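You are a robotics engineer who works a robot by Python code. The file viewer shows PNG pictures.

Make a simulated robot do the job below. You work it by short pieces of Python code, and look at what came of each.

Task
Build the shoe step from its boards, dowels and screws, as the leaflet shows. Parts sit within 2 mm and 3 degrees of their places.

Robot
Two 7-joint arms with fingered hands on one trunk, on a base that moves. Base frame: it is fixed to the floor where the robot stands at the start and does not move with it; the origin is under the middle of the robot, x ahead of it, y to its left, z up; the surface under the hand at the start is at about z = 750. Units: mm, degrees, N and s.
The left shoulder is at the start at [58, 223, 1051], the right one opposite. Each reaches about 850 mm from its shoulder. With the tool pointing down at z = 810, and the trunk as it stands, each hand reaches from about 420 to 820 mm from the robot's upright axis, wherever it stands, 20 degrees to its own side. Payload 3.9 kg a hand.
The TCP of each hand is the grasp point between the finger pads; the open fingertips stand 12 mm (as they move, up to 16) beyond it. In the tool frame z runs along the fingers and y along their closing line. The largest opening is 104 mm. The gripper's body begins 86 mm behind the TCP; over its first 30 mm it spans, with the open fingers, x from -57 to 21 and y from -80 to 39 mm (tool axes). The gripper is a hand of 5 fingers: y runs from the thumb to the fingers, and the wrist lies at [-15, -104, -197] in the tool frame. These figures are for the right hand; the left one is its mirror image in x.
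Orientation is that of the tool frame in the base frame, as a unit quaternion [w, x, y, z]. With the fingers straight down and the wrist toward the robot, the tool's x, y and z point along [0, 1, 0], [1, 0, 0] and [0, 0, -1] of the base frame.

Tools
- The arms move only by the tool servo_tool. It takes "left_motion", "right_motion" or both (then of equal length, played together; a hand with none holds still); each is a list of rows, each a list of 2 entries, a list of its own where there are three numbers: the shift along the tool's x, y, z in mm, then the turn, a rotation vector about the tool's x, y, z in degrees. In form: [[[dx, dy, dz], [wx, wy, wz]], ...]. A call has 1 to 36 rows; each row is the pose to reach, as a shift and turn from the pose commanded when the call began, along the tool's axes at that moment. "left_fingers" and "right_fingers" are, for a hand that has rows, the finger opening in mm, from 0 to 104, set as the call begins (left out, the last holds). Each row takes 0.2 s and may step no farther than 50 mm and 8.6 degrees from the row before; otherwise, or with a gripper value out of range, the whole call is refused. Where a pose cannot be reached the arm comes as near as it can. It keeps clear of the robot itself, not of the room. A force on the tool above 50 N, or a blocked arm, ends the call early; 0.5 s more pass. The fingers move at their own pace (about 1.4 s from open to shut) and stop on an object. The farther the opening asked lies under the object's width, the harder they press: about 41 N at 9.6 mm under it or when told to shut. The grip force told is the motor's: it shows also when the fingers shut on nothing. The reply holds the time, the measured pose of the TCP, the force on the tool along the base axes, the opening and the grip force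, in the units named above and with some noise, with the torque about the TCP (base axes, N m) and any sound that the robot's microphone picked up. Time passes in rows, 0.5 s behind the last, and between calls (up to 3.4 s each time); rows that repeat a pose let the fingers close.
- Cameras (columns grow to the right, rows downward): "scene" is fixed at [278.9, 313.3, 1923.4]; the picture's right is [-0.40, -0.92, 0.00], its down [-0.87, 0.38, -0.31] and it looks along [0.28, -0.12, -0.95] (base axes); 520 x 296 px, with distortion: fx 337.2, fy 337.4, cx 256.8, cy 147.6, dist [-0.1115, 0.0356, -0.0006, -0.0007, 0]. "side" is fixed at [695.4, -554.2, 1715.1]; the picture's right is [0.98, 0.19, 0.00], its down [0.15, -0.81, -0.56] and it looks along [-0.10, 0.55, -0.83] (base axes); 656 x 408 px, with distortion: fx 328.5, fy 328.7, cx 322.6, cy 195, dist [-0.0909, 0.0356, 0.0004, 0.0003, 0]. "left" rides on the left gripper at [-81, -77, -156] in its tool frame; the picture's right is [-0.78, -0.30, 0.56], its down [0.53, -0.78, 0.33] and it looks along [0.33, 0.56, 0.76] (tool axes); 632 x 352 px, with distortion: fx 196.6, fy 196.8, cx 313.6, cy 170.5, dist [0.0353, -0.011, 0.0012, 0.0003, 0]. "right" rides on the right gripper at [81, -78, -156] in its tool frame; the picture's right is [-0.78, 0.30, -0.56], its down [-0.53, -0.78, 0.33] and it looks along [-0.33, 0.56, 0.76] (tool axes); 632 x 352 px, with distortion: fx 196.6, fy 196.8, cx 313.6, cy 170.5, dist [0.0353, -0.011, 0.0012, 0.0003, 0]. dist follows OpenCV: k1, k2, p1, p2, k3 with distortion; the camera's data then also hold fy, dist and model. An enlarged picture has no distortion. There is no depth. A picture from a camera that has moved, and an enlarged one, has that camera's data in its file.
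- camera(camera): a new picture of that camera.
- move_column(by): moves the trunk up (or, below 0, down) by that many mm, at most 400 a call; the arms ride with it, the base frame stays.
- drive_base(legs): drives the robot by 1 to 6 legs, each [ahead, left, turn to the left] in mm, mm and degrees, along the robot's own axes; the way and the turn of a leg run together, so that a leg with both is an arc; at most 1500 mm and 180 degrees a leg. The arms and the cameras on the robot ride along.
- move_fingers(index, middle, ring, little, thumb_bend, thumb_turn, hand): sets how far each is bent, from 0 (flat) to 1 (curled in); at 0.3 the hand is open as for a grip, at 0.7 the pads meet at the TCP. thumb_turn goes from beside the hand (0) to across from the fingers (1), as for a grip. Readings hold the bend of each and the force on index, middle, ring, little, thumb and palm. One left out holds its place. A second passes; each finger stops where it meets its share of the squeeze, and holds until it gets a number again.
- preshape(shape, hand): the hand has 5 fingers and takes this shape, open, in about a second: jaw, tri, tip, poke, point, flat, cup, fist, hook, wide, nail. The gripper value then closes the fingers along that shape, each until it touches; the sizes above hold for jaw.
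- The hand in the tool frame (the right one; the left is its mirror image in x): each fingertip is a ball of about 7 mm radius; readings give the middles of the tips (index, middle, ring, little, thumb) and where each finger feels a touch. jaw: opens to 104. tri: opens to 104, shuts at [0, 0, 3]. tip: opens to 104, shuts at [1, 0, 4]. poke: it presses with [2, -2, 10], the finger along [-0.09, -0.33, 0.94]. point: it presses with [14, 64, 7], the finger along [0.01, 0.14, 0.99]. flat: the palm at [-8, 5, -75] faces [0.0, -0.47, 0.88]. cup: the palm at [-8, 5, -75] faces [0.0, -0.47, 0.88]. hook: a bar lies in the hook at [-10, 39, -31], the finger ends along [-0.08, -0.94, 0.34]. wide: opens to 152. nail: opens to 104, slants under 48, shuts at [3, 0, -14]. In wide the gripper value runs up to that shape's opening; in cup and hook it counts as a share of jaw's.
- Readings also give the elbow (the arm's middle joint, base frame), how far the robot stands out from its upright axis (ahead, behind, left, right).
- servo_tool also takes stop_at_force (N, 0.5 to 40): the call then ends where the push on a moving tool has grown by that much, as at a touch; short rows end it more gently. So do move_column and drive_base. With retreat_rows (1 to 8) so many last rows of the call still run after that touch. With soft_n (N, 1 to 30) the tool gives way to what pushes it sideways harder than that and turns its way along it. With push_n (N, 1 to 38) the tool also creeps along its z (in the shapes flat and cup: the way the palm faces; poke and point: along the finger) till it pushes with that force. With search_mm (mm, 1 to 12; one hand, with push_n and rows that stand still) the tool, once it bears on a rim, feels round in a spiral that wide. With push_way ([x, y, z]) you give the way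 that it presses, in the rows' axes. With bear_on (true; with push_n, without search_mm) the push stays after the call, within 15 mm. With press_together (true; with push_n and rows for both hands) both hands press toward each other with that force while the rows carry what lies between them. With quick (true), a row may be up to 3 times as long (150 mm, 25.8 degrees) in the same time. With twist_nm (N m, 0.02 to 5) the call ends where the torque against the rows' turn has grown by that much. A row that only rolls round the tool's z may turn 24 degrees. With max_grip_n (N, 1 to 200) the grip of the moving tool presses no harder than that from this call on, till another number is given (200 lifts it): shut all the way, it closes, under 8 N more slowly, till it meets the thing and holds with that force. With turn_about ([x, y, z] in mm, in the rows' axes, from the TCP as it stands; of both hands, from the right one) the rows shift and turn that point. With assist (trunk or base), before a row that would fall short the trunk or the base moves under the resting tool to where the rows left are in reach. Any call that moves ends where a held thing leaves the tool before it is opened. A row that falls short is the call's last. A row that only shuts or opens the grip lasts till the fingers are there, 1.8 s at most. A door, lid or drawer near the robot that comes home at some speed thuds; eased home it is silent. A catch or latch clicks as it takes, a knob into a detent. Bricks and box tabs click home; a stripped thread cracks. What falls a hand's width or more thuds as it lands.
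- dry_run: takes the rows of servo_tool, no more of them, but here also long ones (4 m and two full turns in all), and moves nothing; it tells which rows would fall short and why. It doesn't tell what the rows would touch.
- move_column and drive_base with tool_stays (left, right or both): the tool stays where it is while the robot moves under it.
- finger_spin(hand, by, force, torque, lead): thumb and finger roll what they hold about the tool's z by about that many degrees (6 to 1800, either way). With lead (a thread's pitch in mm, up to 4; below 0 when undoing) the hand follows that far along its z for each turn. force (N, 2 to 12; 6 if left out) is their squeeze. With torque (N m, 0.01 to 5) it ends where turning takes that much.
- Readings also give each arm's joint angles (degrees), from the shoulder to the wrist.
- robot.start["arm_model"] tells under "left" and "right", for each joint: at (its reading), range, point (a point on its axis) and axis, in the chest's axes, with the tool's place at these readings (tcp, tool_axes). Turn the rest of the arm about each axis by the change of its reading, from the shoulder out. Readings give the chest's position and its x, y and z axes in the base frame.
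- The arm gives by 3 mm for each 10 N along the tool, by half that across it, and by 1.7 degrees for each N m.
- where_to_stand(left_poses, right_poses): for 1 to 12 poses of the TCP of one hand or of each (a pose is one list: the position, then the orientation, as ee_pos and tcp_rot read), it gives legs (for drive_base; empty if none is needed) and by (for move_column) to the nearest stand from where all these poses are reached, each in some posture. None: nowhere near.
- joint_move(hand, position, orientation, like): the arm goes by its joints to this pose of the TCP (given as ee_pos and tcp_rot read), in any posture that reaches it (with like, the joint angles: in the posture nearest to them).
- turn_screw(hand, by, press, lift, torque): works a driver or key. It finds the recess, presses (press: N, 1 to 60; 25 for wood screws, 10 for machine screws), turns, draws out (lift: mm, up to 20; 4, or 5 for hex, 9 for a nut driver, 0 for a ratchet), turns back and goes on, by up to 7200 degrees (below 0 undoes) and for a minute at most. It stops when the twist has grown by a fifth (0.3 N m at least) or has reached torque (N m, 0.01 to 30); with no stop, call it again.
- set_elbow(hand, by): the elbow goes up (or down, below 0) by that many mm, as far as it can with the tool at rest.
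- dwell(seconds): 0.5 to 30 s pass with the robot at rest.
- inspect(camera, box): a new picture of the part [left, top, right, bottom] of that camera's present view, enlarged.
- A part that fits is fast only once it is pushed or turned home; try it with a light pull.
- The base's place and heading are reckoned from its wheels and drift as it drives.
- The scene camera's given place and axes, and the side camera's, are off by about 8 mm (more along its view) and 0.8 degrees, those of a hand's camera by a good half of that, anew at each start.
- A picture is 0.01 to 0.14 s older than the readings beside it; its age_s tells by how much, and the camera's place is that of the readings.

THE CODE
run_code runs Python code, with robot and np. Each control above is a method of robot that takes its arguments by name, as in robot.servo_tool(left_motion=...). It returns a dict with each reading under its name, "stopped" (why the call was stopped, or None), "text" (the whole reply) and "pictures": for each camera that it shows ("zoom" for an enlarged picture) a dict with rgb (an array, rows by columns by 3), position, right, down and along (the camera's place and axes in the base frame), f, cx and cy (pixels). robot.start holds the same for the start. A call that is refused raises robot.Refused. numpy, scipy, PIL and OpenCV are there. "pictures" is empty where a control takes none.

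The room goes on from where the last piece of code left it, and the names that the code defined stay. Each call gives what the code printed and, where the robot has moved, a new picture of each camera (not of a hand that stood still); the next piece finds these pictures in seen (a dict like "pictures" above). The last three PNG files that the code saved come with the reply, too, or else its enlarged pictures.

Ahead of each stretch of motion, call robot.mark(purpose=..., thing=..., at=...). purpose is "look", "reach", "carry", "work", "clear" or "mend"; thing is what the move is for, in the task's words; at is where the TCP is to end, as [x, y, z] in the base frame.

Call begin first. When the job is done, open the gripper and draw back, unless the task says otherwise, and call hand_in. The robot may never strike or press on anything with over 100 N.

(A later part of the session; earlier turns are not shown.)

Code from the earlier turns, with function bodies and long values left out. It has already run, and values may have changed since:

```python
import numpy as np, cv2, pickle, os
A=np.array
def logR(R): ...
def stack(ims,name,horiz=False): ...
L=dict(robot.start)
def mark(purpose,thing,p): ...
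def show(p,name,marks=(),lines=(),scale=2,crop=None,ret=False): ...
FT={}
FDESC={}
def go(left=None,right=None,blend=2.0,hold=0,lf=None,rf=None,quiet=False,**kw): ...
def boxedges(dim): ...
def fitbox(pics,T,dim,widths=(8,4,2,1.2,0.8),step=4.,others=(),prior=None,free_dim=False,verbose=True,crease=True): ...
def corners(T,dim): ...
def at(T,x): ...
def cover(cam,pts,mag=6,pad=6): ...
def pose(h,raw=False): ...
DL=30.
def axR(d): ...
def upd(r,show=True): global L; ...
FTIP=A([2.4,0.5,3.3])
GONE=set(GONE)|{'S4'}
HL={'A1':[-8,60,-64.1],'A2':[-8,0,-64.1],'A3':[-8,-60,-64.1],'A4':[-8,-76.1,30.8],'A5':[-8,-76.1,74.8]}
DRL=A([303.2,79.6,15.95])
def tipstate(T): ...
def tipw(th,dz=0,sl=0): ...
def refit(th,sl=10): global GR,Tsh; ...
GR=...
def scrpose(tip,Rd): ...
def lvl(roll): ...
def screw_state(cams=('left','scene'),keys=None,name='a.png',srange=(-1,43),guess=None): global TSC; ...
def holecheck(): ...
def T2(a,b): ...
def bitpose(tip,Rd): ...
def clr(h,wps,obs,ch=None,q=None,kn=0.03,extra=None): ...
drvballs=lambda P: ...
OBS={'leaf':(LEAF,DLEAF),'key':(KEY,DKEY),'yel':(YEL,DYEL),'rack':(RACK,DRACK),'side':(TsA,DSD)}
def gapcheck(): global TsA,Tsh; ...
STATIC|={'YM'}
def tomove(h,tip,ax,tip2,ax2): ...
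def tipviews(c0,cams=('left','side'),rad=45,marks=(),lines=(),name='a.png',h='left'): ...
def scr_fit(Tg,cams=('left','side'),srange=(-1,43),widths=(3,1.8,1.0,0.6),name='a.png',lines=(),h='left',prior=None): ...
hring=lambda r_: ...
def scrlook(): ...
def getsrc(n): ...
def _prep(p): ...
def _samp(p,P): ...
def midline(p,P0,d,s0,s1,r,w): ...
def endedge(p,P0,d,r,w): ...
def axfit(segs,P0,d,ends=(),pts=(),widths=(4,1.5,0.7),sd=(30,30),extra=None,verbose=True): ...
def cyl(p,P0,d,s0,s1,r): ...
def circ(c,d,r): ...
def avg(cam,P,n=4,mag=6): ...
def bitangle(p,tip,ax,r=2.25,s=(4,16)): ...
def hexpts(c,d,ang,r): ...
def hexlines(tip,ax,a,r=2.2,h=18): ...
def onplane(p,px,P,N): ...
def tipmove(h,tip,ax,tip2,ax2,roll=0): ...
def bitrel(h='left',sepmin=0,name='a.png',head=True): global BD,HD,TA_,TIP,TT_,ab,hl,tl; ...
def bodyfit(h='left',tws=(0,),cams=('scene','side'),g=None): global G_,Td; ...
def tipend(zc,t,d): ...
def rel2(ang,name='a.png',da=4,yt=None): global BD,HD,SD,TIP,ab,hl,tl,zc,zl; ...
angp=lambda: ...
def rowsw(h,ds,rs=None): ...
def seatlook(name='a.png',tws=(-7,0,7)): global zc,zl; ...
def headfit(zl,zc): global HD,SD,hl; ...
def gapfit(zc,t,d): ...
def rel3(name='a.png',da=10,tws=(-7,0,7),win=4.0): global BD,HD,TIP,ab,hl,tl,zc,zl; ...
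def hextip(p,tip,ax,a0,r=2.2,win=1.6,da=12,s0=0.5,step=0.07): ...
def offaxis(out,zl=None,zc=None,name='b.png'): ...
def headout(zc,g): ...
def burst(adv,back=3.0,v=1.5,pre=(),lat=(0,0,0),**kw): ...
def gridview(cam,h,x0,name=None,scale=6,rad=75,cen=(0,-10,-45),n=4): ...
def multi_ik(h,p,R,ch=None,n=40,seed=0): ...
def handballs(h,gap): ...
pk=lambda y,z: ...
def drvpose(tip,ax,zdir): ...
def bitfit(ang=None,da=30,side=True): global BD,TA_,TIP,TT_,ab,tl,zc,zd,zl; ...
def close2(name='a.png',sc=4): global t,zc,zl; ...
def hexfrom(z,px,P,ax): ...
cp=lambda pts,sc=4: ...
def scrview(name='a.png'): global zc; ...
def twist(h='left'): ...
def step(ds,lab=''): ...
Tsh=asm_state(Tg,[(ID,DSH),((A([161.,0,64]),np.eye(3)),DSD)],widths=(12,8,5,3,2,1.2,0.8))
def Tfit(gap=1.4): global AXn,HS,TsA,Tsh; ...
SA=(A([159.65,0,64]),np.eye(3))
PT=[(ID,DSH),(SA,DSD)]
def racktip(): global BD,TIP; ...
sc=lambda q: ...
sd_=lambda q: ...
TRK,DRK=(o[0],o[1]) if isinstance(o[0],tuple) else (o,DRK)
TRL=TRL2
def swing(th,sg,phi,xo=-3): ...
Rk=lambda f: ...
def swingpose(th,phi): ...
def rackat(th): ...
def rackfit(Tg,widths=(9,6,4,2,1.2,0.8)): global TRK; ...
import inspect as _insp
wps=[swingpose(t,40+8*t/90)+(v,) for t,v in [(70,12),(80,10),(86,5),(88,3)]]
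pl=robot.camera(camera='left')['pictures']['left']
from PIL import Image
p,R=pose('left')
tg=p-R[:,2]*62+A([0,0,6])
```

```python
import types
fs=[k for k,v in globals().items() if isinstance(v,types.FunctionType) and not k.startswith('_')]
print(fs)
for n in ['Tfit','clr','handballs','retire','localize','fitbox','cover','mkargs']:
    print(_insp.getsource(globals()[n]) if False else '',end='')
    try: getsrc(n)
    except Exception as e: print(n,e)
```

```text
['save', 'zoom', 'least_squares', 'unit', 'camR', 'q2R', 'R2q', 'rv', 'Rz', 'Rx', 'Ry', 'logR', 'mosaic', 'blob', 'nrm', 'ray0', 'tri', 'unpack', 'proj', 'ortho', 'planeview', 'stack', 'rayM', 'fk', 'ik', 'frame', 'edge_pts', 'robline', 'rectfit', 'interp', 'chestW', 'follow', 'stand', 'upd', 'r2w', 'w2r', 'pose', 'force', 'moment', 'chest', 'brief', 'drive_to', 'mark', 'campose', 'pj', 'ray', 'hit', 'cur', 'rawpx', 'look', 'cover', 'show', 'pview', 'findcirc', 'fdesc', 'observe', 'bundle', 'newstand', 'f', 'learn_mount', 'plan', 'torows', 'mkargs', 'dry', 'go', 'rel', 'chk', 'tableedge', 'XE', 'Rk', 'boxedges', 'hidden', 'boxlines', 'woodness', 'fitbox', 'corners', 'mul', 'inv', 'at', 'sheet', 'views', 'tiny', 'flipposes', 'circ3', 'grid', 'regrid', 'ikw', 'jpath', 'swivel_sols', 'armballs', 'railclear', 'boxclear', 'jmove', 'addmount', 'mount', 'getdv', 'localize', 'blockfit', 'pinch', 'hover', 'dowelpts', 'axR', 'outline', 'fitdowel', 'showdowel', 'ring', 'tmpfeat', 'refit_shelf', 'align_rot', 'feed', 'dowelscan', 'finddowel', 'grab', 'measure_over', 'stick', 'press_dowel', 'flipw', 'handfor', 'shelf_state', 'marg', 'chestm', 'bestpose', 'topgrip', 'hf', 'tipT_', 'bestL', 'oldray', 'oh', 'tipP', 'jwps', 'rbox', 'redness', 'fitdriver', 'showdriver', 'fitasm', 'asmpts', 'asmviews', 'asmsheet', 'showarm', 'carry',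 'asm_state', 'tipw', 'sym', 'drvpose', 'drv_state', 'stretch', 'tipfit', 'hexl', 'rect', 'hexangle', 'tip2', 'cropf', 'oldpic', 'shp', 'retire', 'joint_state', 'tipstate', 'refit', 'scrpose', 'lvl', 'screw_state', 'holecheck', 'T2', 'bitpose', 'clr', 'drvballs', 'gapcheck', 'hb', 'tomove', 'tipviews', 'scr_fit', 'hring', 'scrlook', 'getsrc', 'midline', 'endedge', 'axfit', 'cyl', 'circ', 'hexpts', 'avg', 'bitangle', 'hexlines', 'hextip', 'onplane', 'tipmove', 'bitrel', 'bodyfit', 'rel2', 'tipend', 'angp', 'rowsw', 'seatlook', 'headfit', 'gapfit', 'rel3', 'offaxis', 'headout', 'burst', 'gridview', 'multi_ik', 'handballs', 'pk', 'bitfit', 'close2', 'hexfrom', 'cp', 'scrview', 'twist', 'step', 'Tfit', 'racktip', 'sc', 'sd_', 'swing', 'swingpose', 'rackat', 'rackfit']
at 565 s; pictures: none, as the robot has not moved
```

```python
def P_(*ns):
    for n in ns:
        try:
            s=_insp.getsource(globals()[n]); print(s)
        except Exception as e:
            try: print(getsrc(n))
            except Exception as e2: print(n,'??',e,e2)
P_('getsrc','Tfit','clr','handballs','retire','localize','fitbox','cover','mkargs','plan','asm_state','tipw','carry','fitasm','dry','rel')
```

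```text
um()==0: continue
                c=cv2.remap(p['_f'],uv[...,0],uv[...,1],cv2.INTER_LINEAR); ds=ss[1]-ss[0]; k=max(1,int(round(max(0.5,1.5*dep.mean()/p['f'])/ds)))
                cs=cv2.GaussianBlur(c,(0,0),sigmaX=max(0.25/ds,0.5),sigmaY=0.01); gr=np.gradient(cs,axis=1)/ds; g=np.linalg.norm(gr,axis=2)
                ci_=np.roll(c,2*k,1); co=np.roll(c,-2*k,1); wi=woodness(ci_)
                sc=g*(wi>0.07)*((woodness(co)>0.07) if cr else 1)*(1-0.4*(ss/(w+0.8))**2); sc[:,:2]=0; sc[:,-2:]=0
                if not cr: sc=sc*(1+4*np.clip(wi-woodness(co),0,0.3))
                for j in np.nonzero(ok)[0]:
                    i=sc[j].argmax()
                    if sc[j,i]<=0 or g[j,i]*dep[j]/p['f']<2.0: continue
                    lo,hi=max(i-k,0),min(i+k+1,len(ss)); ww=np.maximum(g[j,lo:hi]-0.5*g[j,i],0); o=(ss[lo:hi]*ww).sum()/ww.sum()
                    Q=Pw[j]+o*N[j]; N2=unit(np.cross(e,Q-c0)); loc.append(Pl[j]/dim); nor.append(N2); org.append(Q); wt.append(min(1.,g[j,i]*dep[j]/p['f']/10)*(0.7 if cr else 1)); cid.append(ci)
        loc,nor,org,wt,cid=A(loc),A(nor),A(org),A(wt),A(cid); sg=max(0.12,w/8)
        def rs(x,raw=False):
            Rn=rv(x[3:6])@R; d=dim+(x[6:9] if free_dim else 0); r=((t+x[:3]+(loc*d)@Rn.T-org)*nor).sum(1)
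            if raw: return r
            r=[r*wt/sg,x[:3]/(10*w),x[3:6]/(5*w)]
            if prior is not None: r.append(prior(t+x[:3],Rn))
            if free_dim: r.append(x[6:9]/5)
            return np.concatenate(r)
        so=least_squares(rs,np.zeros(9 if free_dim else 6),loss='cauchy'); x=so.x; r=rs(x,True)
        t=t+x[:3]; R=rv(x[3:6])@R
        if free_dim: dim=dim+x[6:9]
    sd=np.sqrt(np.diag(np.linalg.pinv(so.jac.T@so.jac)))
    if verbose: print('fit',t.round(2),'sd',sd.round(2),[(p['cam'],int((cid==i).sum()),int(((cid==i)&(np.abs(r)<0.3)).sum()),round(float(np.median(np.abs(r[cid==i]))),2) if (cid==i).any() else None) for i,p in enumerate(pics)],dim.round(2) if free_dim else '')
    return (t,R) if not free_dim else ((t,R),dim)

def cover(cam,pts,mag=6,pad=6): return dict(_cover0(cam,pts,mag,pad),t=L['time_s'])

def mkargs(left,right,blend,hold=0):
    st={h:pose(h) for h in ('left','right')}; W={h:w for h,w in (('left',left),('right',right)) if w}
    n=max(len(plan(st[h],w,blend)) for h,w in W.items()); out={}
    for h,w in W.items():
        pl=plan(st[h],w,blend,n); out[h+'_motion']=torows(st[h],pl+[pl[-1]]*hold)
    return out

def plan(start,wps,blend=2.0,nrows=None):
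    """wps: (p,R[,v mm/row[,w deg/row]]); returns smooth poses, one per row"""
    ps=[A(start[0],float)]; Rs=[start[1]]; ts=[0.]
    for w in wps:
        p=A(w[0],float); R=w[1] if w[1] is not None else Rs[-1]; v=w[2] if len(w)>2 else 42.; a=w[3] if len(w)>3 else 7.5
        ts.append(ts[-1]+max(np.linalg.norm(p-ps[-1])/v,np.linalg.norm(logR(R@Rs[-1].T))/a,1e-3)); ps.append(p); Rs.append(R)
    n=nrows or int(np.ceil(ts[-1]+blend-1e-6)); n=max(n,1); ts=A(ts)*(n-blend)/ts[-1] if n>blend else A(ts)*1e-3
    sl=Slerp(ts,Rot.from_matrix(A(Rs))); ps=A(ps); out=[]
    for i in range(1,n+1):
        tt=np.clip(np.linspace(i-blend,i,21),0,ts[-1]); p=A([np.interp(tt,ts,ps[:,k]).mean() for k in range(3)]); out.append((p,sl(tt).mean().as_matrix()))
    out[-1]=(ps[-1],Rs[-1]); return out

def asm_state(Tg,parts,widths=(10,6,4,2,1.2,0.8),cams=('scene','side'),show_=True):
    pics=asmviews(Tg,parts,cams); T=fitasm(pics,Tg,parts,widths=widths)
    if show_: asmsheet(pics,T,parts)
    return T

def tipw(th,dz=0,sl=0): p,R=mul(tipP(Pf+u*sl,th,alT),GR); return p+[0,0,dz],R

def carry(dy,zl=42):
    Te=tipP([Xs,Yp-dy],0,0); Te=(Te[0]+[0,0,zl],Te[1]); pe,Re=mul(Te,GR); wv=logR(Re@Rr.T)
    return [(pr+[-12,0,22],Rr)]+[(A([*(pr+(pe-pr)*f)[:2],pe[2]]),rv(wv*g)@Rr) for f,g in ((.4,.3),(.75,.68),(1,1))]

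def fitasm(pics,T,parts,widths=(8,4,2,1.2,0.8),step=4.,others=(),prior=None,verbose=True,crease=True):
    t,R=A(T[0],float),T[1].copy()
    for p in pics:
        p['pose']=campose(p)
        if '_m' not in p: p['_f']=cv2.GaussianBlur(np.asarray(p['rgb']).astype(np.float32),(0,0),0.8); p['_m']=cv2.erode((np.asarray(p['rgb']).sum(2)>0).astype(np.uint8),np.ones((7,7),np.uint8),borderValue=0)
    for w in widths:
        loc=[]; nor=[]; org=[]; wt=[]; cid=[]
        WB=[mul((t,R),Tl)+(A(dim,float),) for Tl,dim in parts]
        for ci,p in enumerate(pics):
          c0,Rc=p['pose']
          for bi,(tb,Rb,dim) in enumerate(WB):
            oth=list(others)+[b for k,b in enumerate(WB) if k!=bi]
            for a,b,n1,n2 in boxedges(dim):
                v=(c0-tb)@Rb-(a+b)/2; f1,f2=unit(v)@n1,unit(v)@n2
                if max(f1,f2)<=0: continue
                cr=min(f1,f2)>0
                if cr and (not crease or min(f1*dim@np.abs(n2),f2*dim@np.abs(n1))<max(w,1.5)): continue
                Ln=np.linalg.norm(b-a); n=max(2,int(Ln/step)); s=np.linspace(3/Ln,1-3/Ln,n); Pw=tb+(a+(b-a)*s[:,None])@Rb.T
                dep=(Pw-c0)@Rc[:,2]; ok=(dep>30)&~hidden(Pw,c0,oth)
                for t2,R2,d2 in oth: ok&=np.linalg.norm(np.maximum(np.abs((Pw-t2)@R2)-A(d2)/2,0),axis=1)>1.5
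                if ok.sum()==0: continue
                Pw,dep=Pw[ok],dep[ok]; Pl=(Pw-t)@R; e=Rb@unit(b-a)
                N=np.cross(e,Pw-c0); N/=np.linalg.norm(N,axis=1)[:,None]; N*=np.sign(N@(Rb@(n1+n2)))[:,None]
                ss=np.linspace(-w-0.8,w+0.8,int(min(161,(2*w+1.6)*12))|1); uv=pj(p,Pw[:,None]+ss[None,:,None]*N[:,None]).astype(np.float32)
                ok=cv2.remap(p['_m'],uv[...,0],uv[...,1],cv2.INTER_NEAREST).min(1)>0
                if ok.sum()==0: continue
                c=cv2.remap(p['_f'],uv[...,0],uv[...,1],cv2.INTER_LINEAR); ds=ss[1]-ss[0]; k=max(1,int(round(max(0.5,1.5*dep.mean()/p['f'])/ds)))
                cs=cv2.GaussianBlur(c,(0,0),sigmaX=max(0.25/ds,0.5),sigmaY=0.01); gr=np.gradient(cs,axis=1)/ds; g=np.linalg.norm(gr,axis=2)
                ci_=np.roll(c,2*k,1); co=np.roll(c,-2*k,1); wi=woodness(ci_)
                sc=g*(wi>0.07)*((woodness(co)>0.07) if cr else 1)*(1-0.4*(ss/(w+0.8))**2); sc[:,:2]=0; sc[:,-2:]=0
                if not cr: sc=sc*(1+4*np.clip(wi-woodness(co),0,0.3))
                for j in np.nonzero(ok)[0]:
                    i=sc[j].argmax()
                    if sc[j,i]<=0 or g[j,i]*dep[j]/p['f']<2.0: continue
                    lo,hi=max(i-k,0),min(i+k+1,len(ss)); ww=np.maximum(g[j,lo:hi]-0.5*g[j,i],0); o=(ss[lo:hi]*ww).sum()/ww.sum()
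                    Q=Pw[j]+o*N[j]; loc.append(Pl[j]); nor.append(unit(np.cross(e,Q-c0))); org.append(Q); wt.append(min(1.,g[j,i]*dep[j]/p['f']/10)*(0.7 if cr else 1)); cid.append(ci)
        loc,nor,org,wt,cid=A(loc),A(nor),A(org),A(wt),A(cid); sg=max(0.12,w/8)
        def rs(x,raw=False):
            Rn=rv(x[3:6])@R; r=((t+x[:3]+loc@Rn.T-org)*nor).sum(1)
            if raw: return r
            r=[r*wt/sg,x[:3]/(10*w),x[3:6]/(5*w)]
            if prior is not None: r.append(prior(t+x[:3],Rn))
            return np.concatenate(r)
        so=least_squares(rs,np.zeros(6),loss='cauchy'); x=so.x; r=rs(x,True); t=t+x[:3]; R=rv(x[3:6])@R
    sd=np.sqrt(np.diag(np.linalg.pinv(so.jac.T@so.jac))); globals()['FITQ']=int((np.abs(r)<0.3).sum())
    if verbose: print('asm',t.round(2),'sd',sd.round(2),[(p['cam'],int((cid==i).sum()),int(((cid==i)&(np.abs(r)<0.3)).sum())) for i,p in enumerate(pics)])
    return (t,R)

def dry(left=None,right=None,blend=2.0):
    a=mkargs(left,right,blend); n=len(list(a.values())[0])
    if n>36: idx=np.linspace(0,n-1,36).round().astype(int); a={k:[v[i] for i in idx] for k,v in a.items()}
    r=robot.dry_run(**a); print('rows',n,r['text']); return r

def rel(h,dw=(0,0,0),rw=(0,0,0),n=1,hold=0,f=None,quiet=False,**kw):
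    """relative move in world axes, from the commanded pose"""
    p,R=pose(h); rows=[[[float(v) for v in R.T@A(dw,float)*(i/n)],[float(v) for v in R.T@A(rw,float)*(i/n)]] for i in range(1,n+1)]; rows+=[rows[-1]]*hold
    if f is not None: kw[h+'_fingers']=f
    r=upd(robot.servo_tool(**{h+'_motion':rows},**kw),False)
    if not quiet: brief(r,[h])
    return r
at 565 s; pictures: none, as the robot has not moved
```

```python
P_('pinch','hover','feed','finddowel','grab','measure_over','stick','press_dowel','fitdowel','dowelscan','blockfit','grid','observe','fdesc','tmpfeat','findcirc')
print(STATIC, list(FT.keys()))
```

```text
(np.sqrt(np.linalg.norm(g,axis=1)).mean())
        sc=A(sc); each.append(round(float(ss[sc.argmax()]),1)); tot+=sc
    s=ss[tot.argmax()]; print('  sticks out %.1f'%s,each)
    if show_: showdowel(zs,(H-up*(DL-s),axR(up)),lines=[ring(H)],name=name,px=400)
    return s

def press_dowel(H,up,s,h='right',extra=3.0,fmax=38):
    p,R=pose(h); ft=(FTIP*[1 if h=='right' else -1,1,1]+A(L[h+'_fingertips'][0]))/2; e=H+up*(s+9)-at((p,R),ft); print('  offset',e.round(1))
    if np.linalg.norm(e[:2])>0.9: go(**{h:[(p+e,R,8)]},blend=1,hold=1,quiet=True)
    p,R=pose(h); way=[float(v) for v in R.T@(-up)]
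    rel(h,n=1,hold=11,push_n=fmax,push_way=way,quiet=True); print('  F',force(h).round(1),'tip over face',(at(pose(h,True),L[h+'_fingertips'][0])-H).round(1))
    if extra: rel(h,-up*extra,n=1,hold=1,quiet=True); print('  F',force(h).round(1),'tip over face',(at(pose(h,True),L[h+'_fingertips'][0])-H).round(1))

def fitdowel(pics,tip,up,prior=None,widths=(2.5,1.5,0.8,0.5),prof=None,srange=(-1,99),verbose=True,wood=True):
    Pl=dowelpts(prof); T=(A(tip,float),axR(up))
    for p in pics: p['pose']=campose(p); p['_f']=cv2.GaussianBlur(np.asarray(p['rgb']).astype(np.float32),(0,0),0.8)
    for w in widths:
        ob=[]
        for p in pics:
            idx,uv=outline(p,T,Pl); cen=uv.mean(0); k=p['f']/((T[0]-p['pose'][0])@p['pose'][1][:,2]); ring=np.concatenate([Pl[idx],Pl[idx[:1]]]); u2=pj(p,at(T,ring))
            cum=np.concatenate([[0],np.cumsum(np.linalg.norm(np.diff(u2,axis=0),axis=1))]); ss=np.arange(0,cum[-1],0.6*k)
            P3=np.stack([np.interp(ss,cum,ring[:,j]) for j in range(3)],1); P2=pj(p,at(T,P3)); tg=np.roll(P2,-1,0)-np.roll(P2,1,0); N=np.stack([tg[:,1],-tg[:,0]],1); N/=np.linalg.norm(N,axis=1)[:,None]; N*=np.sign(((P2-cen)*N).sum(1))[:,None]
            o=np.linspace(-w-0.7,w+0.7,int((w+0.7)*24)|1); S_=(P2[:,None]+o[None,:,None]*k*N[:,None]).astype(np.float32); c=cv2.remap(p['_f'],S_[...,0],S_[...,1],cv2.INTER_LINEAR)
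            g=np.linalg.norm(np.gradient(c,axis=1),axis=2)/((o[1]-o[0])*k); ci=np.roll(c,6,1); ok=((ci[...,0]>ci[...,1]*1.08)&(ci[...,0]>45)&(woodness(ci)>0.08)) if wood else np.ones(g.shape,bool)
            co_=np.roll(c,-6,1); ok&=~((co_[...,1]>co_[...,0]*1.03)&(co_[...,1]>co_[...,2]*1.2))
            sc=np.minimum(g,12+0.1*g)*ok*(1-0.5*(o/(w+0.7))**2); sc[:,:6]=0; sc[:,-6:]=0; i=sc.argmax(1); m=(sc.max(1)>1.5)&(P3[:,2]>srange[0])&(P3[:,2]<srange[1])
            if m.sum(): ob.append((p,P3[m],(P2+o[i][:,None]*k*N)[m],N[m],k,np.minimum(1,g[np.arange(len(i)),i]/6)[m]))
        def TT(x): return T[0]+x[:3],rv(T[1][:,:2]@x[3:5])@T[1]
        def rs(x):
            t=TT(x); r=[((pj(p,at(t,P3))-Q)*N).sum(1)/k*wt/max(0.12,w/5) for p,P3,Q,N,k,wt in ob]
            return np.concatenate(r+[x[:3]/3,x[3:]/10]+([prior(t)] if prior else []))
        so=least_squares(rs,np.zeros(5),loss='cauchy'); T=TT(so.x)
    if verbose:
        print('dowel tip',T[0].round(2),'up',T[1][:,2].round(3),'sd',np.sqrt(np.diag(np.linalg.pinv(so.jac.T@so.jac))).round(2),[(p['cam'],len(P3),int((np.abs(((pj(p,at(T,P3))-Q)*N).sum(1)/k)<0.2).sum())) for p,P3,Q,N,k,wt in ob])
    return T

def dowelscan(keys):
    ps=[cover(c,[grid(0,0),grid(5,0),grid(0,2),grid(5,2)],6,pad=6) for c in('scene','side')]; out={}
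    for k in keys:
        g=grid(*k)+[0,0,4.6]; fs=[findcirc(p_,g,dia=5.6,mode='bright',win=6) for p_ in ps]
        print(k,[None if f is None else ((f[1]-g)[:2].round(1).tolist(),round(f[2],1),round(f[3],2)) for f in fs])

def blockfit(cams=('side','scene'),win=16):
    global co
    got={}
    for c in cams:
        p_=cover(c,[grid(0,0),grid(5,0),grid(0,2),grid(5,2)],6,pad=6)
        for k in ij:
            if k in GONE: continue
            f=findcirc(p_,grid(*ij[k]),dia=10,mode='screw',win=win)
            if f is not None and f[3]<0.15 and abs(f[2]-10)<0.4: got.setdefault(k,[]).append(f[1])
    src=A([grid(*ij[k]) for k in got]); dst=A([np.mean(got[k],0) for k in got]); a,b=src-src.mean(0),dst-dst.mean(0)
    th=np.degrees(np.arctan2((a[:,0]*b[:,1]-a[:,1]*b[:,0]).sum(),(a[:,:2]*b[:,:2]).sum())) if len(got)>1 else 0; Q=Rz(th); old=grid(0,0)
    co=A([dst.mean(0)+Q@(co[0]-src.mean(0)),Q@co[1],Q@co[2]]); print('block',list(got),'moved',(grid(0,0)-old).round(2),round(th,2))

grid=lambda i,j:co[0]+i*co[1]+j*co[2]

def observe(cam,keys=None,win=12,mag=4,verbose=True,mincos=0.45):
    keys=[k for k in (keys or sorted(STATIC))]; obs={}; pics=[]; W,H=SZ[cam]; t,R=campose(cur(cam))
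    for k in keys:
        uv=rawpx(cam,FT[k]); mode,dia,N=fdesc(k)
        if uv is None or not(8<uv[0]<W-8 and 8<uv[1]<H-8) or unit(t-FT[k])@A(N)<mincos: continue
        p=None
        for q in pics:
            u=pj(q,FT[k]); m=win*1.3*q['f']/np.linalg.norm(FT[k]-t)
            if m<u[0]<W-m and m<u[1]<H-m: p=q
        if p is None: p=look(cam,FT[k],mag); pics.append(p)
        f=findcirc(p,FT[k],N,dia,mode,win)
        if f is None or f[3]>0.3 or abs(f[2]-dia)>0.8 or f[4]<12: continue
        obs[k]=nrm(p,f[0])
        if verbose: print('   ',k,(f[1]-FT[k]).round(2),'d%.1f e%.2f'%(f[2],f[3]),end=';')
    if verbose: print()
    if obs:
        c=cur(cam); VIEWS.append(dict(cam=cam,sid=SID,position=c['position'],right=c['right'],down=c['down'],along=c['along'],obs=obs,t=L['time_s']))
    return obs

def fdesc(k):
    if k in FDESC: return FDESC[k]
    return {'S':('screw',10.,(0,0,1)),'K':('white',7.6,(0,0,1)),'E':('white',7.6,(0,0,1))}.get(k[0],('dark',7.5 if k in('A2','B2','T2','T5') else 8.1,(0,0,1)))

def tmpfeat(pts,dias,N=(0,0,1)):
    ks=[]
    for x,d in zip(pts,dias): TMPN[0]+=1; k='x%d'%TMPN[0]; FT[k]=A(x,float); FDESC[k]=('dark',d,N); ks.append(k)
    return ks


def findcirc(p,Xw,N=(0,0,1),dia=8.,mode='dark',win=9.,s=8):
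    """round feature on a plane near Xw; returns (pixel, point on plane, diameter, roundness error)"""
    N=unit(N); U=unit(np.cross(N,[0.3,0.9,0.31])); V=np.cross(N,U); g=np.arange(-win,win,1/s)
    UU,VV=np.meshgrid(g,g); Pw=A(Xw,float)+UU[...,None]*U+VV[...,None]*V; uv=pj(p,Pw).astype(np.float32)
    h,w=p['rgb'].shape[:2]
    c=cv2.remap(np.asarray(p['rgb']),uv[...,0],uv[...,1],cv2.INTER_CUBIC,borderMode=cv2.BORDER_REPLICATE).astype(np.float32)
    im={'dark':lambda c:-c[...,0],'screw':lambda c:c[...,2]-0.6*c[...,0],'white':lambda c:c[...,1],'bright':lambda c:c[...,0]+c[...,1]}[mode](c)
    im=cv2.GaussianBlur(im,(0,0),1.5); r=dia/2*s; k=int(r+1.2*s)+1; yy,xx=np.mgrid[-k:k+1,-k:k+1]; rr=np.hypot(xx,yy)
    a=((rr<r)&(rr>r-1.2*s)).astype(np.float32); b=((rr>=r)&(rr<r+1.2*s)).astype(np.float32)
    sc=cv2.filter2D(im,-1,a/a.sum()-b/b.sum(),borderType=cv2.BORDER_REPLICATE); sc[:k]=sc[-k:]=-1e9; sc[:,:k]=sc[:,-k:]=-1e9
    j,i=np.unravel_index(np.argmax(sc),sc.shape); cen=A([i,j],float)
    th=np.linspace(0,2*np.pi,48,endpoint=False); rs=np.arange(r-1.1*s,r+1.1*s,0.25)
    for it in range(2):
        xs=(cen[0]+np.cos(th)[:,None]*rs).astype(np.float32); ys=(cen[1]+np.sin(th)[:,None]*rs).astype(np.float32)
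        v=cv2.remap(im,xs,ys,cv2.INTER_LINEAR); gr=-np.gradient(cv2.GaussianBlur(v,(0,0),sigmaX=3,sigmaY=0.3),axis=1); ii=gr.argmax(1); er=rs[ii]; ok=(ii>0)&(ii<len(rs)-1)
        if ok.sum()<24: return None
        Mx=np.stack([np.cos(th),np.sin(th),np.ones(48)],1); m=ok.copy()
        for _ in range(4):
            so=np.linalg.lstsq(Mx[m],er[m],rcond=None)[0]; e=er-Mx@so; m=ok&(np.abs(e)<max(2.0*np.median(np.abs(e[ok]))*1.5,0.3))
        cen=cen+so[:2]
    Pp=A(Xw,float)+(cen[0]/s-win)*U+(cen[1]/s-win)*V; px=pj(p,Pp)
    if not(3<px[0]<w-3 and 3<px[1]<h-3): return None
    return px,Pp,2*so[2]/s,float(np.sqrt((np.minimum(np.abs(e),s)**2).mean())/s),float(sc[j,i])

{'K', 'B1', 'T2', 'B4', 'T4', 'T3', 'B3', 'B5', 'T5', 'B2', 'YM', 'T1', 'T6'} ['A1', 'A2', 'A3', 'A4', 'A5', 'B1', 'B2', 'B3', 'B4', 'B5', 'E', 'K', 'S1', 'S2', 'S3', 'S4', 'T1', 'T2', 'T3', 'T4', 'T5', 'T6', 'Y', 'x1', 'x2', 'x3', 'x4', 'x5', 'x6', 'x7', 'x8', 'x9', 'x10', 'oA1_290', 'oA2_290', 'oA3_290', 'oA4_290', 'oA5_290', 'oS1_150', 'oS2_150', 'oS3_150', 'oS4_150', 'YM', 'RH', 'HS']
at 565 s; pictures: none, as the robot has not moved
```

```python
P_('Tfit','clr','handballs','retire','localize','showarm','multi_ik','armballs','boxclear','chestm','ikw','jpath')
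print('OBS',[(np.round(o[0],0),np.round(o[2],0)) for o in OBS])
```

```text
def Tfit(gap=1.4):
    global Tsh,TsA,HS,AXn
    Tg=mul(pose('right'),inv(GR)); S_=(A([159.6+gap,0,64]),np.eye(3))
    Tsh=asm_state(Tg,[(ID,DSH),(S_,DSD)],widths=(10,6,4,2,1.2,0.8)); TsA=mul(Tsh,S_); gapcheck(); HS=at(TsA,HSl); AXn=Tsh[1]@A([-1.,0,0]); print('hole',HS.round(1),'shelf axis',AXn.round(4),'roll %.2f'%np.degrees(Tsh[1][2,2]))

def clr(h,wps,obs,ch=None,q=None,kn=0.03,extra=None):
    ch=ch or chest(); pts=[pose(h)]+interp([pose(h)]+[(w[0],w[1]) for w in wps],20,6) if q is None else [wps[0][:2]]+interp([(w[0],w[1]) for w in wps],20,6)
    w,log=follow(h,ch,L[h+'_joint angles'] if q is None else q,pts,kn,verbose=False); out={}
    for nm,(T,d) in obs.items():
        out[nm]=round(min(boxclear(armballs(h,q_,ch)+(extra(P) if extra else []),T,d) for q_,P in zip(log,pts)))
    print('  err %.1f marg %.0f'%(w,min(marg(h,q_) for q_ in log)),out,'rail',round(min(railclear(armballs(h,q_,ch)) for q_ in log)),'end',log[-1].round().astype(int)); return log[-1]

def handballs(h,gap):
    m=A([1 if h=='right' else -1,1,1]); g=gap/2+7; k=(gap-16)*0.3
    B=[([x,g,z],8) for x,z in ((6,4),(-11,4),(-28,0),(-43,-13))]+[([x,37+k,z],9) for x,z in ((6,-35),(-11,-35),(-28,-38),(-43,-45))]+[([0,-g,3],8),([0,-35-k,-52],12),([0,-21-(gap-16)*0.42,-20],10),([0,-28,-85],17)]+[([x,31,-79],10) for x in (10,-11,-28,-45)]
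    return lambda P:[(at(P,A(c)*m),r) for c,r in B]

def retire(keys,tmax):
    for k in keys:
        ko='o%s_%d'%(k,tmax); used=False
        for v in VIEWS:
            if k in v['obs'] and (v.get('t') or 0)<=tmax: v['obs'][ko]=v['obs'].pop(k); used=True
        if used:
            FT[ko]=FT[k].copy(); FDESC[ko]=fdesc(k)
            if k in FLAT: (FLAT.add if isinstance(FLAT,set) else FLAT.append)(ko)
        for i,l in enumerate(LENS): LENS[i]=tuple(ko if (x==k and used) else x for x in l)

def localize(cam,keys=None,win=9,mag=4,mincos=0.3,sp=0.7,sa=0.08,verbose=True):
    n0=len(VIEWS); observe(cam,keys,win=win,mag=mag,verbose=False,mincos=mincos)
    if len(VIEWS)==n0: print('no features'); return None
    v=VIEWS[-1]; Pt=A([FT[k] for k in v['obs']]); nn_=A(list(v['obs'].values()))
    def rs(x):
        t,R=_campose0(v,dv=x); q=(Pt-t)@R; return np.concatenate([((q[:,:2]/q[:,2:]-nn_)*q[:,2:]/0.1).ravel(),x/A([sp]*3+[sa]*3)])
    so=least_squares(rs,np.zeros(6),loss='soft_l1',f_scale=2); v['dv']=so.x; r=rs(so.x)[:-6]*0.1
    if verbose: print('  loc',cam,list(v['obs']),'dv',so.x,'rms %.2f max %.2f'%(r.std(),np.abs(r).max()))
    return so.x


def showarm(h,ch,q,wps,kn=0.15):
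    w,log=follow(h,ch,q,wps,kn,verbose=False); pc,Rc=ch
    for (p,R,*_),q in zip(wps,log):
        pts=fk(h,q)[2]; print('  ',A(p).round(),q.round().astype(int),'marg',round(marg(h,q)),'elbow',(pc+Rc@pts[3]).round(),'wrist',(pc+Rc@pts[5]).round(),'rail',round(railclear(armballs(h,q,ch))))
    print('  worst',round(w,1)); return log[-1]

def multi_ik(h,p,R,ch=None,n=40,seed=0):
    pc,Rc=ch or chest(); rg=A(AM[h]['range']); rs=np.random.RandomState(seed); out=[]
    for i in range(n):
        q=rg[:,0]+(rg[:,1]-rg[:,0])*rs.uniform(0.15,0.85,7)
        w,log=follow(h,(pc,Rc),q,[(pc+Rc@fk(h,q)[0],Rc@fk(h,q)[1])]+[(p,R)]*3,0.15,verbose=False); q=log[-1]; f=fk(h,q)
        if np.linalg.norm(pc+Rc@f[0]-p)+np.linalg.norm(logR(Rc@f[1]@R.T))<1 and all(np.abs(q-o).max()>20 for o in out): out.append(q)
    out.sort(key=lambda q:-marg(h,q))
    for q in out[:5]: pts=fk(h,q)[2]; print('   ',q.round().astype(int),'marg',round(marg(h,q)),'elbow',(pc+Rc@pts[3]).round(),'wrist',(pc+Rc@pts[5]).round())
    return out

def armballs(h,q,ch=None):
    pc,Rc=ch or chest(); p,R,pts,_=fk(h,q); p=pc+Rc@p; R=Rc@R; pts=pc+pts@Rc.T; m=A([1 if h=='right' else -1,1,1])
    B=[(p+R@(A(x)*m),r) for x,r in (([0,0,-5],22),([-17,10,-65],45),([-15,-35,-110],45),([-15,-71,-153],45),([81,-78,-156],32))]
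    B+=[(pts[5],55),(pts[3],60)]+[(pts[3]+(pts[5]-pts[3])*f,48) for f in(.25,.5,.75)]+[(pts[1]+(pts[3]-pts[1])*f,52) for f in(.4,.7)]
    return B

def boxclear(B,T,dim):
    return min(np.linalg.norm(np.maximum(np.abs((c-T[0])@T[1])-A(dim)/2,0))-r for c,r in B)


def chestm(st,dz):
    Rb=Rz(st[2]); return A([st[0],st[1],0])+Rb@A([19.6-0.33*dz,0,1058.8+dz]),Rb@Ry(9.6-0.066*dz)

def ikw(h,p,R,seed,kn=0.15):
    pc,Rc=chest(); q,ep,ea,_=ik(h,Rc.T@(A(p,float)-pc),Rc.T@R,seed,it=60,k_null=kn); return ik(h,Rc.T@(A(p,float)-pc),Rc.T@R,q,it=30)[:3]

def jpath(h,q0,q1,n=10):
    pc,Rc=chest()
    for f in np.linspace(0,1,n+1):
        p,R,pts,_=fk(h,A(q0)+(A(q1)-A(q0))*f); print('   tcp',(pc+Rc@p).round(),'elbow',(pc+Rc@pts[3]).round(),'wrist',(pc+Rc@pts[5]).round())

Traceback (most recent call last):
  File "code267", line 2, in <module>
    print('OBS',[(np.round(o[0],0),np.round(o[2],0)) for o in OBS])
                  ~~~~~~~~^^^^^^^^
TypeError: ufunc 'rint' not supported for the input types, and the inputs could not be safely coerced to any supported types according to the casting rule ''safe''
at 565 s; pictures: none, as the robot has not moved
```

```python
P_('pinch','hover','feed','finddowel','grab','measure_over','stick','tipP','bundle','newstand','drive_to')
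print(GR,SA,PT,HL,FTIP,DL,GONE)
```

```text
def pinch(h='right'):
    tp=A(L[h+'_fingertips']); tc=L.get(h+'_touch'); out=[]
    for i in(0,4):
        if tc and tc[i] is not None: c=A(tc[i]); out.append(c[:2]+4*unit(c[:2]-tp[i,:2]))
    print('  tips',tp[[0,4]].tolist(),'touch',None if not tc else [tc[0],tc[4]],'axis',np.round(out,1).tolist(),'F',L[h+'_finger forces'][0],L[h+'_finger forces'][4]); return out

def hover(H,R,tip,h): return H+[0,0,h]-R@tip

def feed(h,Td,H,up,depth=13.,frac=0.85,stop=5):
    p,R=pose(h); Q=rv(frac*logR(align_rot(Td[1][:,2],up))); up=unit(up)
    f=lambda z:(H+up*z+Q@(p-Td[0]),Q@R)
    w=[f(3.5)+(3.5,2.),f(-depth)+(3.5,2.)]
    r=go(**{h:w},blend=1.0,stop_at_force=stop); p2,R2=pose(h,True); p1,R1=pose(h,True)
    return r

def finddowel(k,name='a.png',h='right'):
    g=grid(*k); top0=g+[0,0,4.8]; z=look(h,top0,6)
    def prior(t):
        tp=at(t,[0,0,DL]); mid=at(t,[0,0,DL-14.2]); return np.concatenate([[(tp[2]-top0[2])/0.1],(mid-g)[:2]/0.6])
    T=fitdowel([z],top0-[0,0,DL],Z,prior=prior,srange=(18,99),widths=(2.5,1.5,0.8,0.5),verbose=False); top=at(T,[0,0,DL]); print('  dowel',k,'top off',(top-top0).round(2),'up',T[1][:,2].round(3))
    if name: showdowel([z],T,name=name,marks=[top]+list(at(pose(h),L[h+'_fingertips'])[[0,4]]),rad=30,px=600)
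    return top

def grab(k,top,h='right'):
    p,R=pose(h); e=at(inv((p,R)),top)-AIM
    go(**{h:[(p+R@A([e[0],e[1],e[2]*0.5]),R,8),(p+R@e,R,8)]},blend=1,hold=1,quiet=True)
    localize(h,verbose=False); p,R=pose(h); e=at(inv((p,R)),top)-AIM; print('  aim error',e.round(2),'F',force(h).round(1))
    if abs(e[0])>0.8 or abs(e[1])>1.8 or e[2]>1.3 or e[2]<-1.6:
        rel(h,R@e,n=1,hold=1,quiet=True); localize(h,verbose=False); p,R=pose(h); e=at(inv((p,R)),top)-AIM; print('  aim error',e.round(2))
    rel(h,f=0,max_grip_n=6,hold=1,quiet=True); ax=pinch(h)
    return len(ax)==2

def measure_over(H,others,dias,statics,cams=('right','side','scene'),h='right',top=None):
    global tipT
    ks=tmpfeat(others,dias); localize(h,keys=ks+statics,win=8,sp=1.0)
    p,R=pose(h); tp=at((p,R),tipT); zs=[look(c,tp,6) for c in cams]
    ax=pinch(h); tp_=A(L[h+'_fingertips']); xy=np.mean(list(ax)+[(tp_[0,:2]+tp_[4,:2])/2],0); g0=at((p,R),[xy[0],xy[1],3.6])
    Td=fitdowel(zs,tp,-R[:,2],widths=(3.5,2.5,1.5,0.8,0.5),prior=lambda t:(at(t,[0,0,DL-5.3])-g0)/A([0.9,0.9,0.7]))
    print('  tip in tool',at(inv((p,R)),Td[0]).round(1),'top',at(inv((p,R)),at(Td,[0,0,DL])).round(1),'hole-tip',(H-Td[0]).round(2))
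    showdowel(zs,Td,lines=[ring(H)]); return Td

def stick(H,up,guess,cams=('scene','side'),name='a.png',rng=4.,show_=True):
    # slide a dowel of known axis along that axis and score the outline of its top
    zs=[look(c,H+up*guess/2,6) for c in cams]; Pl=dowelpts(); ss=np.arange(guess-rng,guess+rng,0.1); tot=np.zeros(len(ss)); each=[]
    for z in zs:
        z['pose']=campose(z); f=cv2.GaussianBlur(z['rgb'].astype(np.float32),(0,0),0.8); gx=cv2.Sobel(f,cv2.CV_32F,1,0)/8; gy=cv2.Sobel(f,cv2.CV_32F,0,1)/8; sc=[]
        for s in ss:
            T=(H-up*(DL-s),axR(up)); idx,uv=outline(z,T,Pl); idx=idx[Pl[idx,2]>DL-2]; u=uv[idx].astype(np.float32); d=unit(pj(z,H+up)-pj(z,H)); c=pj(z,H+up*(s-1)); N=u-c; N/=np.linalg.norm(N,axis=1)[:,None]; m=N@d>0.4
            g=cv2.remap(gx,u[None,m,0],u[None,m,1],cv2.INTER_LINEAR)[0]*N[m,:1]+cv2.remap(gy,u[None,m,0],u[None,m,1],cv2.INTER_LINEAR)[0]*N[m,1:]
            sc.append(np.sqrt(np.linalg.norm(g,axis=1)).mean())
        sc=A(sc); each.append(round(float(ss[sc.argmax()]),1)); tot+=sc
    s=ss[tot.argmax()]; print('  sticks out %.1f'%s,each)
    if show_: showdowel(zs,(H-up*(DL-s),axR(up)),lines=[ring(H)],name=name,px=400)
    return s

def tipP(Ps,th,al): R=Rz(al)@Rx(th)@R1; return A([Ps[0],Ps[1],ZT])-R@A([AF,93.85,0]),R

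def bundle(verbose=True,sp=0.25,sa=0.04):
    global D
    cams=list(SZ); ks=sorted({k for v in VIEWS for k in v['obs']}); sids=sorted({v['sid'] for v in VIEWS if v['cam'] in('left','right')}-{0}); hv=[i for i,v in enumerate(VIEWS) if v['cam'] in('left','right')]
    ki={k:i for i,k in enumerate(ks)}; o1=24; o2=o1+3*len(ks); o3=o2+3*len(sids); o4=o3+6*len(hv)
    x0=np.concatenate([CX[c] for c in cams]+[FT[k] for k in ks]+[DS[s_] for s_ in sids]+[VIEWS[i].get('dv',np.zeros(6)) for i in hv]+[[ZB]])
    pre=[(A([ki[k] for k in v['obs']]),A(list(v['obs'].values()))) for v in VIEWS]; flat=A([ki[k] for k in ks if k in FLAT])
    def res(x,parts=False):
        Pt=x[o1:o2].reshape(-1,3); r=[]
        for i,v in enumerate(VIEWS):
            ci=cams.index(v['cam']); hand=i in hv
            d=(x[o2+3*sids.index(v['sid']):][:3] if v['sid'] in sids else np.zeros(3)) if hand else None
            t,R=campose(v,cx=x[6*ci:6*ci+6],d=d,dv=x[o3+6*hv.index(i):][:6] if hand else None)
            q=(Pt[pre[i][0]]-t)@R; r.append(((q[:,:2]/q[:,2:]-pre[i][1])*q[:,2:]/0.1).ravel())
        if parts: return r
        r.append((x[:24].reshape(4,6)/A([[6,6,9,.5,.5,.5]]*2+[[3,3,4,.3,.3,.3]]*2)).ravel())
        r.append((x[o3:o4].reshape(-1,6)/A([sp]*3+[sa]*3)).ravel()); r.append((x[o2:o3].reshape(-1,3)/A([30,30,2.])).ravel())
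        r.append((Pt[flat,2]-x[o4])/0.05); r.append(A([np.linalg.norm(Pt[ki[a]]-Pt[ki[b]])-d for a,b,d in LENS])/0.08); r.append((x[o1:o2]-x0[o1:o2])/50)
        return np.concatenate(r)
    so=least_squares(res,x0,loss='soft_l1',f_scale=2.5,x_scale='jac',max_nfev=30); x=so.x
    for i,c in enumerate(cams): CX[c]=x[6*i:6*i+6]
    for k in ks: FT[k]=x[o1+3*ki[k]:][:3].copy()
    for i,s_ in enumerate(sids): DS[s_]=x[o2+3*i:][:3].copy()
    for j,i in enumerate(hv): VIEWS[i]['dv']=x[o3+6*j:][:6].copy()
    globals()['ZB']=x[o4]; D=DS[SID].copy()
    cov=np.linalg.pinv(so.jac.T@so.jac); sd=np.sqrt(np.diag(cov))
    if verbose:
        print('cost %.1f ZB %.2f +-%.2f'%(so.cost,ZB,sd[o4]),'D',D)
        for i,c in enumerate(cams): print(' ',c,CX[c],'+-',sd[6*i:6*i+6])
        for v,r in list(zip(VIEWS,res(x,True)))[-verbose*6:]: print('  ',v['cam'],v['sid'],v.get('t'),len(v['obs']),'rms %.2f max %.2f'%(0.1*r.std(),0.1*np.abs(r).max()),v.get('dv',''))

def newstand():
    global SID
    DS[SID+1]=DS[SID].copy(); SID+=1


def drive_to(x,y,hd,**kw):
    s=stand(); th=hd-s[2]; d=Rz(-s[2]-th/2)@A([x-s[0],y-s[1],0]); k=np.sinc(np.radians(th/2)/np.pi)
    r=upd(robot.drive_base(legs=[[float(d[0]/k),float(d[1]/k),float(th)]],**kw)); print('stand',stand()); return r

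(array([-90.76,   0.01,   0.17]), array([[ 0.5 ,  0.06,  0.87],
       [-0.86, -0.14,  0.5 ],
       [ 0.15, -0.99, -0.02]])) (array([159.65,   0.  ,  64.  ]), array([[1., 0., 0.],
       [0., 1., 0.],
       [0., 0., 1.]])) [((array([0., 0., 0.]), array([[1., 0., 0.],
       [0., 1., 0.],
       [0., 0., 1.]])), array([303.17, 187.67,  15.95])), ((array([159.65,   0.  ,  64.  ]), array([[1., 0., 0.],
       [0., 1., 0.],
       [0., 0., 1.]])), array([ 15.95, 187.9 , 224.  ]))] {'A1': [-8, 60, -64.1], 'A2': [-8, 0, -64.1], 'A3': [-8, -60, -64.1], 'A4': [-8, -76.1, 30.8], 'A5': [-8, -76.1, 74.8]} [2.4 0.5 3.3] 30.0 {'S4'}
at 565 s; pictures: none, as the robot has not moved
```

```python
print({k:(np.round(v[0][0]),np.round(v[1])) for k,v in OBS.items()})
Tfit(0.05)
pics=[cover(c,list(corners(TRL,DRL+20)),6,pad=8) for c in ('scene','side')]
TRL_old=TRL; TRL=fitbox(pics,TRL,DRL,widths=(6,4,2,1.2,0.8))
print('rail moved',(TRL[0]-TRL_old[0]).round(1),logR(TRL[1]@TRL_old[1].T).round(2)); print(TRL[1].round(3))
stack([show(p_,None,lines=[[at(TRL,a),at(TRL,b)] for a,b,_,_ in boxedges(DRL)],scale=1.0) for p_ in pics],'b.png',True)
print(Tsh, FT['K'],FT['YM'],FT['RH'],FDESC)
```

```text
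{'leaf': (array([722., 802., 885.]), array([  6., 425., 310.])), 'key': (array([839., 486., 860.]), array([80., 24., 56.])), 'yel': (array([833., 318., 885.]), array([ 32.,  32., 135.])), 'rack': (array([832., 398., 786.]), array([ 80., 290.,  72.])), 'side': (array([488., 292., 844.]), array([ 16., 188., 224.]))}
asm [562.09 129.64 848.  ] sd [0.01 0.01 0.02 0.01 0.   0.  ] [('scene', 570, 477), ('side', 512, 503)]
  gap 0.12 [0.   0.02 0.  ] side moved [ 0.   -0.02 -0.02] [ 0.01  0.01 -0.01]
hole [556.5 297.1 844.2] shelf axis [ 0.03 -1.    0.02] roll -0.02
fit [668.48 393.38 757.74] sd [0.01 0.02 0.03 0.01 0.05 0.01] [('scene', 245, 237, 0.09), ('side', 258, 252, 0.08)] 
rail moved [0.3 0.6 0. ] [ 0.04  0.29 -0.03]
[[ 0.12 -0.99  0.01]
 [ 0.99  0.12 -0.  ]
 [ 0.    0.01  1.  ]]
(array([562.12, 129.56, 848.1 ]), array([[-0.03,  0.  , -1.  ],
       [ 1.  , -0.02, -0.03],
       [-0.02, -1.  , -0.  ]])) [839.06 486.51 886.48] [840.43 319.57 946.23] [835.2 399.7 818.5] {'x1': ('dark', 8, (0, 0, 1)), 'x2': ('dark', 5, (0, 0, 1)), 'x3': ('dark', 8, (0, 0, 1)), 'x4': ('dark', 5, (0, 0, 1)), 'x5': ('dark', 8, (0, 0, 1)), 'x6': ('dark', 5, (0, 0, 1)), 'x7': ('dark', 8, (0, 0, 1)), 'x8': ('dark', 5, (0, 0, 1)), 'x9': ('dark', 5, (0, 0, 1)), 'x10': ('dark', 5, (0, 0, 1)), 'oA1_290': ('dark', 8.1, (0, 0, 1)), 'oA2_290': ('dark', 7.5, (0, 0, 1)), 'oA3_290': ('dark', 8.1, (0, 0, 1)), 'oA4_290': ('dark', 8.1, (0, 0, 1)), 'oA5_290': ('dark', 8.1, (0, 0, 1)), 'oS1_150': ('screw', 10.0, (0, 0, 1)), 'oS2_150': ('screw', 10.0, (0, 0, 1)), 'oS3_150': ('screw', 10.0, (0, 0, 1)), 'oS4_150': ('screw', 10.0, (0, 0, 1)), 'YM': ('dark', 7.6, (0, 0, 1)), 'RH': ('dark', 7.5, (0, 0, 1)), 'HS': ('dark', 10.4, (np.float64(-0.05213577364756903), np.float64(0.9986400057609196), np.float64(-0.0)))}
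at 565 s; pictures: a.png, b.png
```

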